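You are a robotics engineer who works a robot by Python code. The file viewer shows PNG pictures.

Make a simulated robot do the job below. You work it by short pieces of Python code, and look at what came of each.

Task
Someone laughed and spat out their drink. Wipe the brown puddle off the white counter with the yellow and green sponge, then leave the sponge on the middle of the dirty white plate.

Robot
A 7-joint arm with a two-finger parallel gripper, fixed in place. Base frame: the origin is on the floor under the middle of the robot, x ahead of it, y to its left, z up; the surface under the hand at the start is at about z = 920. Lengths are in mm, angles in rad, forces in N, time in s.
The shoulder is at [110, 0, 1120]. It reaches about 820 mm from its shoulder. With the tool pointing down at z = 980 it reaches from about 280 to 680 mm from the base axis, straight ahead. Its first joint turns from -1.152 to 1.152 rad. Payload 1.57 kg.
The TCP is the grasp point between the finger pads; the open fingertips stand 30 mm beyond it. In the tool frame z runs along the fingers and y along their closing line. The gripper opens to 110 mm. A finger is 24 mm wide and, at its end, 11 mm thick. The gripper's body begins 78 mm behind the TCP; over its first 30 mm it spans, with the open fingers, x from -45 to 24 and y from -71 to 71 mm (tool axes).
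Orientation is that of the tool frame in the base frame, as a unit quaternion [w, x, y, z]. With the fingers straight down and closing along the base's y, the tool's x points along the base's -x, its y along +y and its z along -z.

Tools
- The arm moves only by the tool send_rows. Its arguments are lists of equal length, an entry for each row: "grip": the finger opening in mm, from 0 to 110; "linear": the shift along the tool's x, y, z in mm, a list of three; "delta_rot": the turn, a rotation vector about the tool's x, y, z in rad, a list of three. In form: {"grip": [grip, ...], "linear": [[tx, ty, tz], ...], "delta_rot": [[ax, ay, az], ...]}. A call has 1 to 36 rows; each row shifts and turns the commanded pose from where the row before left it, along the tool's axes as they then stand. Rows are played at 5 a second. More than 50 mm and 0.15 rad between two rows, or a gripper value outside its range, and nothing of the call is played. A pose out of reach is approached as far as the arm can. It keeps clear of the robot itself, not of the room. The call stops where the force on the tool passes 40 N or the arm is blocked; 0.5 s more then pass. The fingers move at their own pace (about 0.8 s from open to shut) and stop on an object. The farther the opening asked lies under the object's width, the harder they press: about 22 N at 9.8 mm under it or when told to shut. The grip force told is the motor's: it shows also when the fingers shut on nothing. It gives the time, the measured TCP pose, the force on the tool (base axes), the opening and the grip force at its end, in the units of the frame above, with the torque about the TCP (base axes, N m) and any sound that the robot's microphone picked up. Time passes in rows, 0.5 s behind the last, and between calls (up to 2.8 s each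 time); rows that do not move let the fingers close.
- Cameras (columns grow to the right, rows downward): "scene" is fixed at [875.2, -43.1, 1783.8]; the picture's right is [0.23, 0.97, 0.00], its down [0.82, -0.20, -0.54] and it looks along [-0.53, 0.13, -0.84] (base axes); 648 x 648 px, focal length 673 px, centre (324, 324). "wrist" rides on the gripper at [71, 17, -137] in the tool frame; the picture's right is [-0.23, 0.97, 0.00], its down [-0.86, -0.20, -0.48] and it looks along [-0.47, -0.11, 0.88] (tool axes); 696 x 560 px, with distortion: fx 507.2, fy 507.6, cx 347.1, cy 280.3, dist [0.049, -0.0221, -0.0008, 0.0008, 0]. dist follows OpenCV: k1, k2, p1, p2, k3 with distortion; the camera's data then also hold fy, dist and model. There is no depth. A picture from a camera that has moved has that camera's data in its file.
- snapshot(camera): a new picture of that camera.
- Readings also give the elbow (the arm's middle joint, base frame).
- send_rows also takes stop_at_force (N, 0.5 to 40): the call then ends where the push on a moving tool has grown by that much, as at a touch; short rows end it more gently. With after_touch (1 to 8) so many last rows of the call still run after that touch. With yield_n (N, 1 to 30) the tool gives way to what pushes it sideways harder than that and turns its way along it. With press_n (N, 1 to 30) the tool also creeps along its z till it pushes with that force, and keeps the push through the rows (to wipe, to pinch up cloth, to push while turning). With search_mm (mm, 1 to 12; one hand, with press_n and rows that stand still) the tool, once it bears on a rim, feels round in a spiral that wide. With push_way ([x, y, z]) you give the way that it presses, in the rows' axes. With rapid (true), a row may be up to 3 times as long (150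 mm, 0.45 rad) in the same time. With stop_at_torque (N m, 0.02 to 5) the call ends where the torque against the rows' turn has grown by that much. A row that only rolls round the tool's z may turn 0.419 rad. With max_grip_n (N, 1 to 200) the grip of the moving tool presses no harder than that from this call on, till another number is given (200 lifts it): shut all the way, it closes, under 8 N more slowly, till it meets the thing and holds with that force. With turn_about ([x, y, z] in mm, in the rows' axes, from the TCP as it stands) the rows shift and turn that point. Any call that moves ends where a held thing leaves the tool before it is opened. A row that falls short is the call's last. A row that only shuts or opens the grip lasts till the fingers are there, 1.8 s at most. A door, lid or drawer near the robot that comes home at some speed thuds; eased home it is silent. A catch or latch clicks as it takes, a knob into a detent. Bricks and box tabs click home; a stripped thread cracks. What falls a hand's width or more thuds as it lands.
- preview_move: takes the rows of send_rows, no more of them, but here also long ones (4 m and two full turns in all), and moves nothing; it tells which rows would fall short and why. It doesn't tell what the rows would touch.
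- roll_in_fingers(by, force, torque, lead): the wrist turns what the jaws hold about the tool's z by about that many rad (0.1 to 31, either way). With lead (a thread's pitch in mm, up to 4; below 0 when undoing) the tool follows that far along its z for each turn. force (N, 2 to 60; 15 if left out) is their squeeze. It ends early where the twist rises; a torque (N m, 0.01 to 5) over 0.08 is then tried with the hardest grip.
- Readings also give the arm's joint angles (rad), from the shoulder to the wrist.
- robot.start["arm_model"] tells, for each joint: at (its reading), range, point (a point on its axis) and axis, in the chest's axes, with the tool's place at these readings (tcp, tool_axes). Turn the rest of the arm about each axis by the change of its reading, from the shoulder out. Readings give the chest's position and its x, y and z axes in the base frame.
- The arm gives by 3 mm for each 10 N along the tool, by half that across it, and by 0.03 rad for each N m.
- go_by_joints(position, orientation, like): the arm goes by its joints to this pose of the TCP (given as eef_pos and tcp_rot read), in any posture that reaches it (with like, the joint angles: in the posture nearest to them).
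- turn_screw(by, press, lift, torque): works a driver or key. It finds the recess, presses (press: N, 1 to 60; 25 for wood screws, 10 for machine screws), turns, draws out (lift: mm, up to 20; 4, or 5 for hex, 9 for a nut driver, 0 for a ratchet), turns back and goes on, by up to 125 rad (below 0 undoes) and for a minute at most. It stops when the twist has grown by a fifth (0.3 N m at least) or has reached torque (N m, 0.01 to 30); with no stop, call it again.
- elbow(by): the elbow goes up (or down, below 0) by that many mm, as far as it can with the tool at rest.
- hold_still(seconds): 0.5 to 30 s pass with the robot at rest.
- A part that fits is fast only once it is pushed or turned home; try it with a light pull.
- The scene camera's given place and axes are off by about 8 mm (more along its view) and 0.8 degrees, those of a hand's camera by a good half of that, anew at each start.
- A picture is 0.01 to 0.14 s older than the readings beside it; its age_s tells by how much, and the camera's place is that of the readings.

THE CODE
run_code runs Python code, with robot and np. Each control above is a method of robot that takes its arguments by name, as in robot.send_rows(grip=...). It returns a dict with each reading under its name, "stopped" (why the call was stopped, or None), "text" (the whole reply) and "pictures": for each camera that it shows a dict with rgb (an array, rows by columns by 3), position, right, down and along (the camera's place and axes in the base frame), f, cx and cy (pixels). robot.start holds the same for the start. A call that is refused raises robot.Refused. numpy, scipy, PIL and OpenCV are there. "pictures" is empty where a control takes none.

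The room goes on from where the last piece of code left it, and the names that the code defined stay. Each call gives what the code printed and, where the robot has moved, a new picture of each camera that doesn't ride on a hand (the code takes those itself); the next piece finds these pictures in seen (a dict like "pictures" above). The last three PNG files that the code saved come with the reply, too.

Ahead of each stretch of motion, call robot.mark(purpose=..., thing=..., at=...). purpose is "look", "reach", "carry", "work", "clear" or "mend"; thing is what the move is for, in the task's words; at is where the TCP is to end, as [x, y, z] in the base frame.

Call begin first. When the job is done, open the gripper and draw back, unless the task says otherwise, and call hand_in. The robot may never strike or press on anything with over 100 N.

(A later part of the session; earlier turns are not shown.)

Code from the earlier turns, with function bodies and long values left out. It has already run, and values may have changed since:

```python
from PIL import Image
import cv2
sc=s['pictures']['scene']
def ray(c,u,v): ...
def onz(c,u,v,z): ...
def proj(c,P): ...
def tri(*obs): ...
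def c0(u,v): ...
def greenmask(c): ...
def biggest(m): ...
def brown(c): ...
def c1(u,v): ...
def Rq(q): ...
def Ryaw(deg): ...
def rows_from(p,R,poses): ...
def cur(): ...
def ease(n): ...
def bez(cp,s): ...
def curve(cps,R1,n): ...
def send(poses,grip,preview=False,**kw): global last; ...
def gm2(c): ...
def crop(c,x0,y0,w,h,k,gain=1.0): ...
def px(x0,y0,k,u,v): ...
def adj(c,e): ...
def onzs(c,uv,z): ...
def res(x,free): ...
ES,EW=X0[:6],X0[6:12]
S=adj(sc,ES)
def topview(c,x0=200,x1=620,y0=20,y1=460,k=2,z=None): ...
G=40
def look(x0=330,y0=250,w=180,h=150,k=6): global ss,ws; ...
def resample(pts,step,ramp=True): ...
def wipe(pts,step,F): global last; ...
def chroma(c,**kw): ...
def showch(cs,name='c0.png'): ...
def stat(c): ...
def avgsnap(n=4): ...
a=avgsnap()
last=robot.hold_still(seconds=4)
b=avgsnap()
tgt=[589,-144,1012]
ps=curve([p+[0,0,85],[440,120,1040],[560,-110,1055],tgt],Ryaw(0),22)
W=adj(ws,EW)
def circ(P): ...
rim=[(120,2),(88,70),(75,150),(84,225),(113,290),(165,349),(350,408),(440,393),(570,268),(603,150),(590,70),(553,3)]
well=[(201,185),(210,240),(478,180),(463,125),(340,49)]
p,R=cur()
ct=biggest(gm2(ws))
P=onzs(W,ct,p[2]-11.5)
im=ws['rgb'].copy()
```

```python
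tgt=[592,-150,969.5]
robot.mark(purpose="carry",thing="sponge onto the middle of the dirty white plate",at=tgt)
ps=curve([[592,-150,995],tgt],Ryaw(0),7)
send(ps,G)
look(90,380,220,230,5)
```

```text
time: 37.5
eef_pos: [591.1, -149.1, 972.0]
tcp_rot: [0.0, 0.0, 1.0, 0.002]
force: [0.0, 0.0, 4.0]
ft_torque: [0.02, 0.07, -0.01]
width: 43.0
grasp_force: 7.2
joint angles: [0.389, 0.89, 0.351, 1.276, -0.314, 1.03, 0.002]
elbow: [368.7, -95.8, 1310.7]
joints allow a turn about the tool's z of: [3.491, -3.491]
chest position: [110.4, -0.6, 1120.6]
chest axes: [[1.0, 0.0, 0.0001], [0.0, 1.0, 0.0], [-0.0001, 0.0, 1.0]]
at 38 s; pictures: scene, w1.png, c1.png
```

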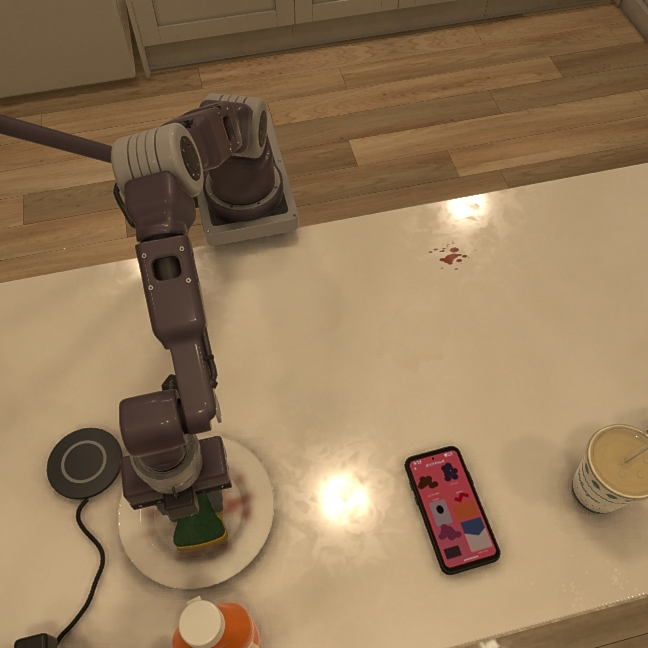

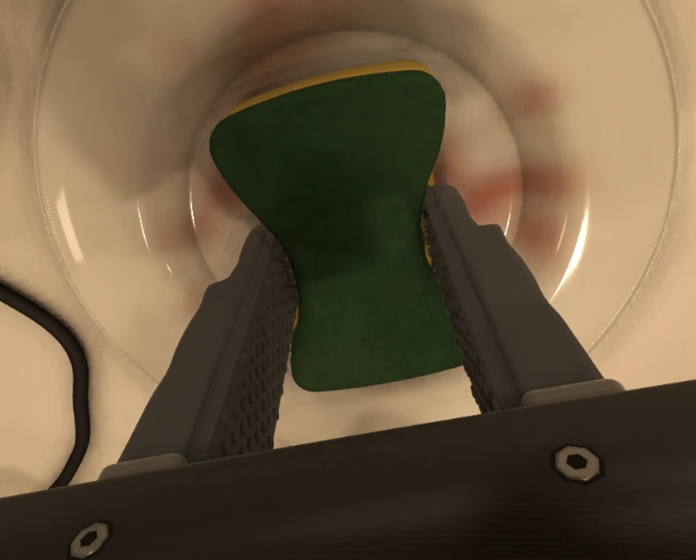

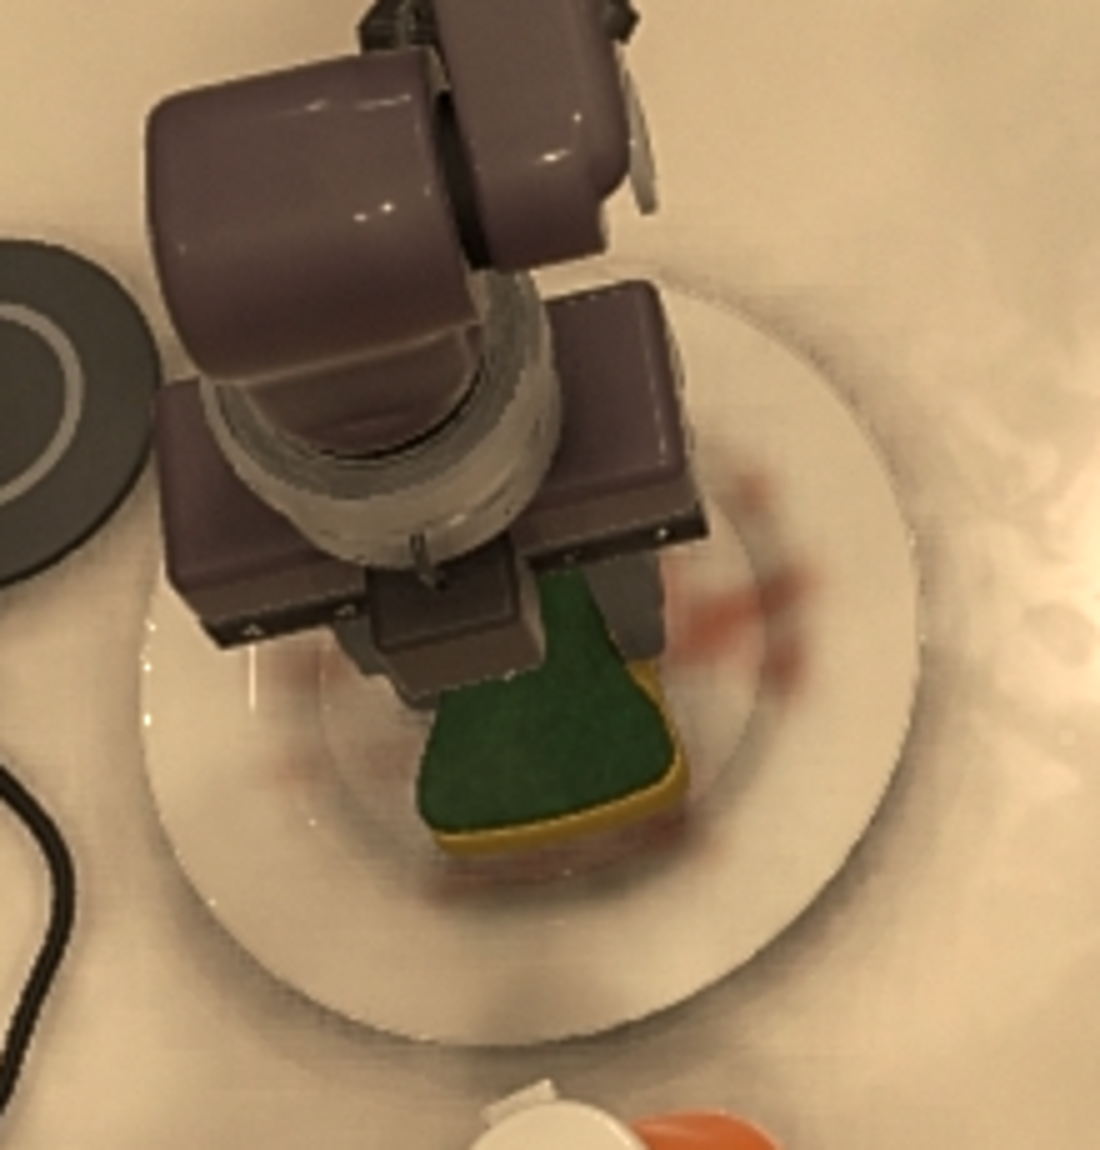

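```python
tgt=[505,-135,1120]
robot.mark(purpose="clear",thing="yellow and green sponge",at=tgt)
p,R=cur()
ps=[(p+[0,0,1],R),(p+[0,0,2],R),(p+[0,0,2],R),(p+[0,0,2],R)]
g=[58,74,82,82]
n=10
for s in ease(n):
    ps.append((bez([p+[0,0,2],p+[0,0,90],p+[-15,3,135],tgt],s),R))
g+=[82,82,82,84,90,96,100,100,100,100]
send(ps,g)
look(90,380,220,230,5)
b=avgsnap(); stat(b)
Image.fromarray(np.hstack([crop(sc,330,230,220,190,4,1.15),crop(b,330,230,220,190,4,1.15)])).save('c0.png')
W=adj(ws,EW); P=onzs(W,biggest(gm2(ws)),961); print(cv2.minAreaRect(P[:,:2].astype(np.float32)))
P=onzs(adj(ss,ES),biggest(gm2(ss)),961); print(cv2.minAreaRect(P[:,:2].astype(np.float32)))
```

```text
time: 40.8
eef_pos: [506.6, -135.0, 1117.8]
tcp_rot: [0.0, 0.004, 1.0, 0.001]
force: [0.0, 0.1, 0.7]
ft_torque: [0.02, -0.03, -0.04]
width: 100.0
grasp_force: 0.0
joint angles: [0.464, 0.473, 0.38, 1.459, -0.176, 1.244, -0.058]
elbow: [270.7, -69.0, 1407.1]
joints allow a turn about the tool's z of: [3.84, -3.84]
chest position: [110.5, -0.6, 1120.6]
chest axes: [[1.0, 0.0, 0.0], [0.0, 1.0, 0.0], [0.0, 0.0, 1.0]]
in [0.644, 0.65, 0.651, 0.648, 0.649, 0.64, 0.65] out [0.651, 0.647, 0.652, 0.653]
((590.3621826171875, -149.2003173828125), (63.022705078125, 94.80252838134766), 89.69374084472656)
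((591.6289672851562, -145.05776977539062), (61.71942901611328, 91.89572143554688), 89.9303207397461)
at 41 s; pictures: scene, w1.png, c1.png, c0.png
```

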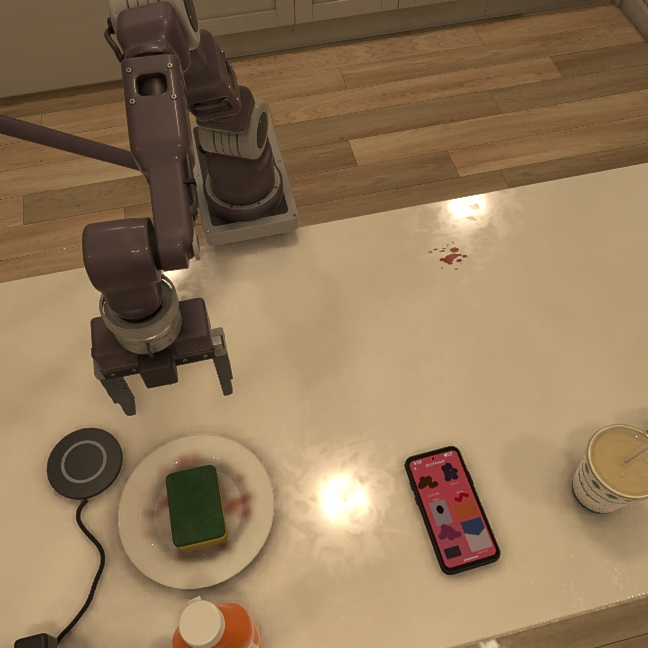

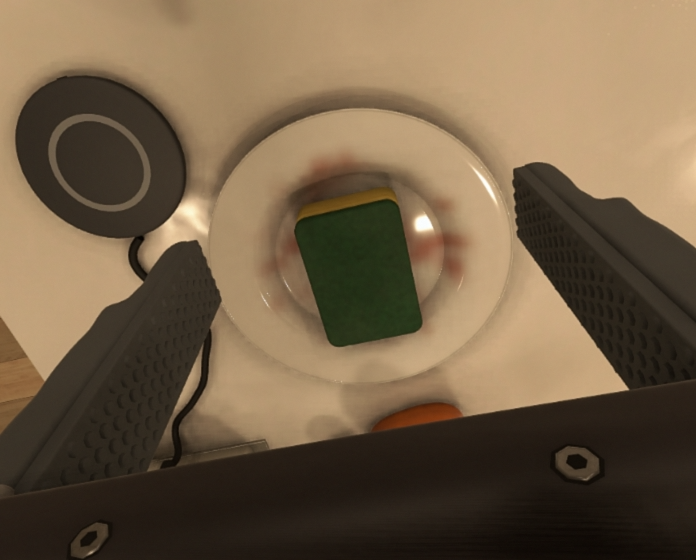

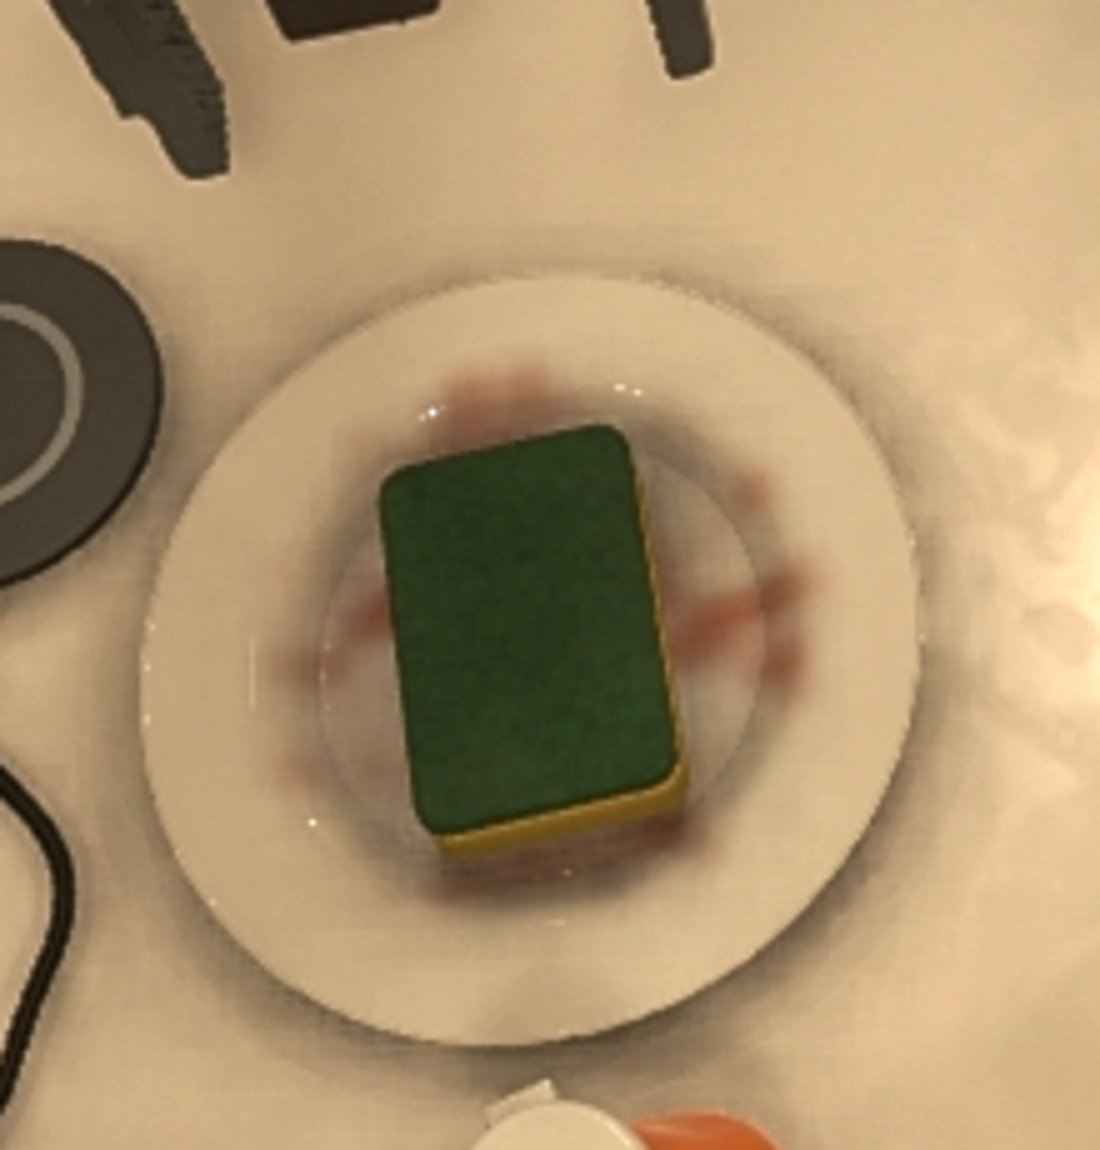

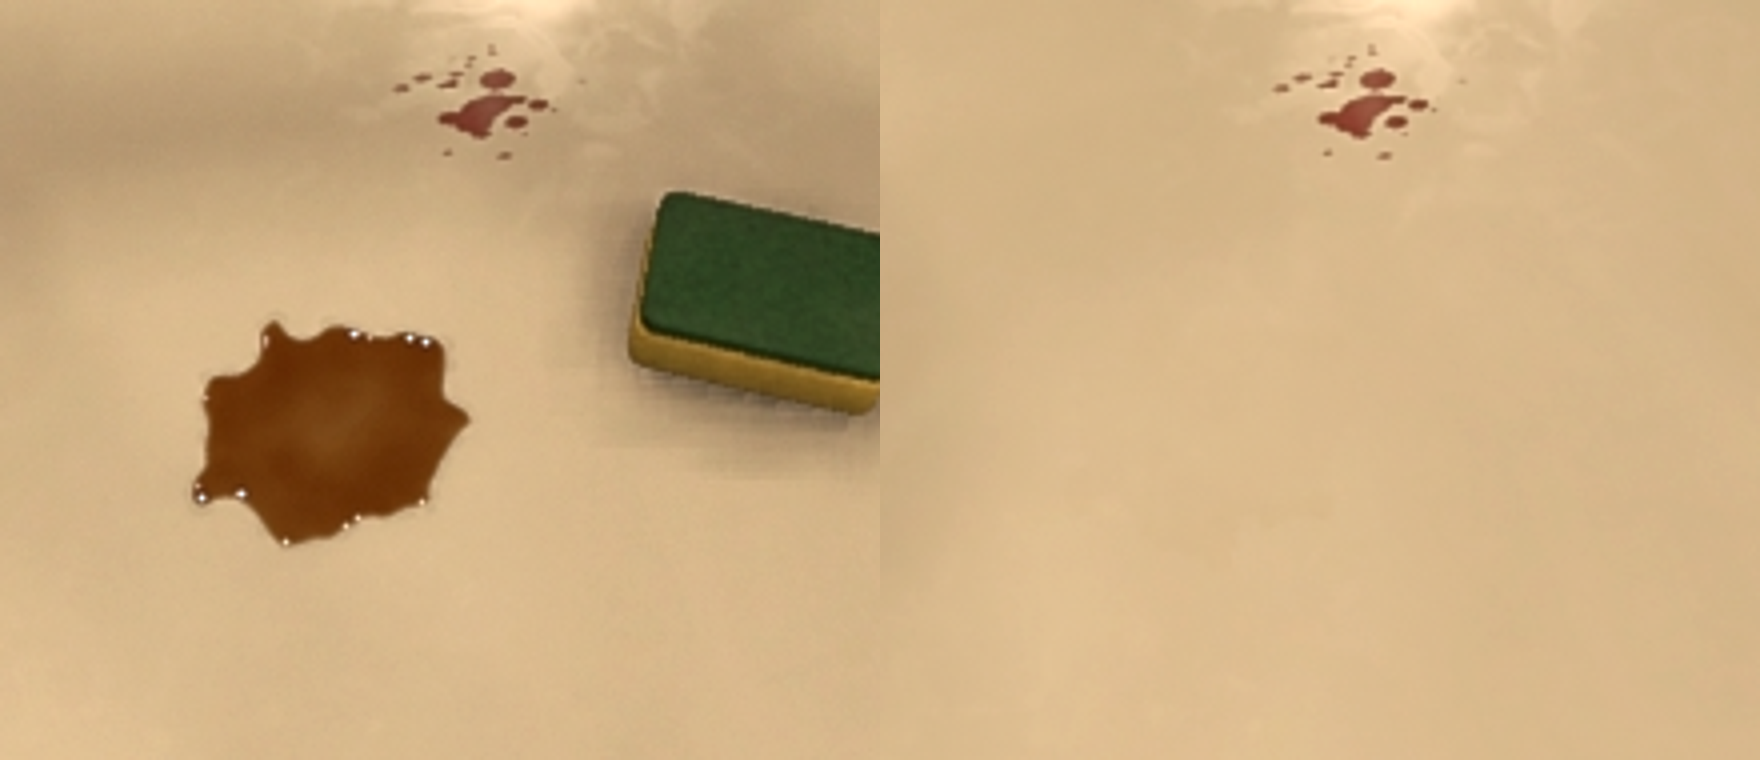

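Request:
hand_in()

```text
Handed in.
```

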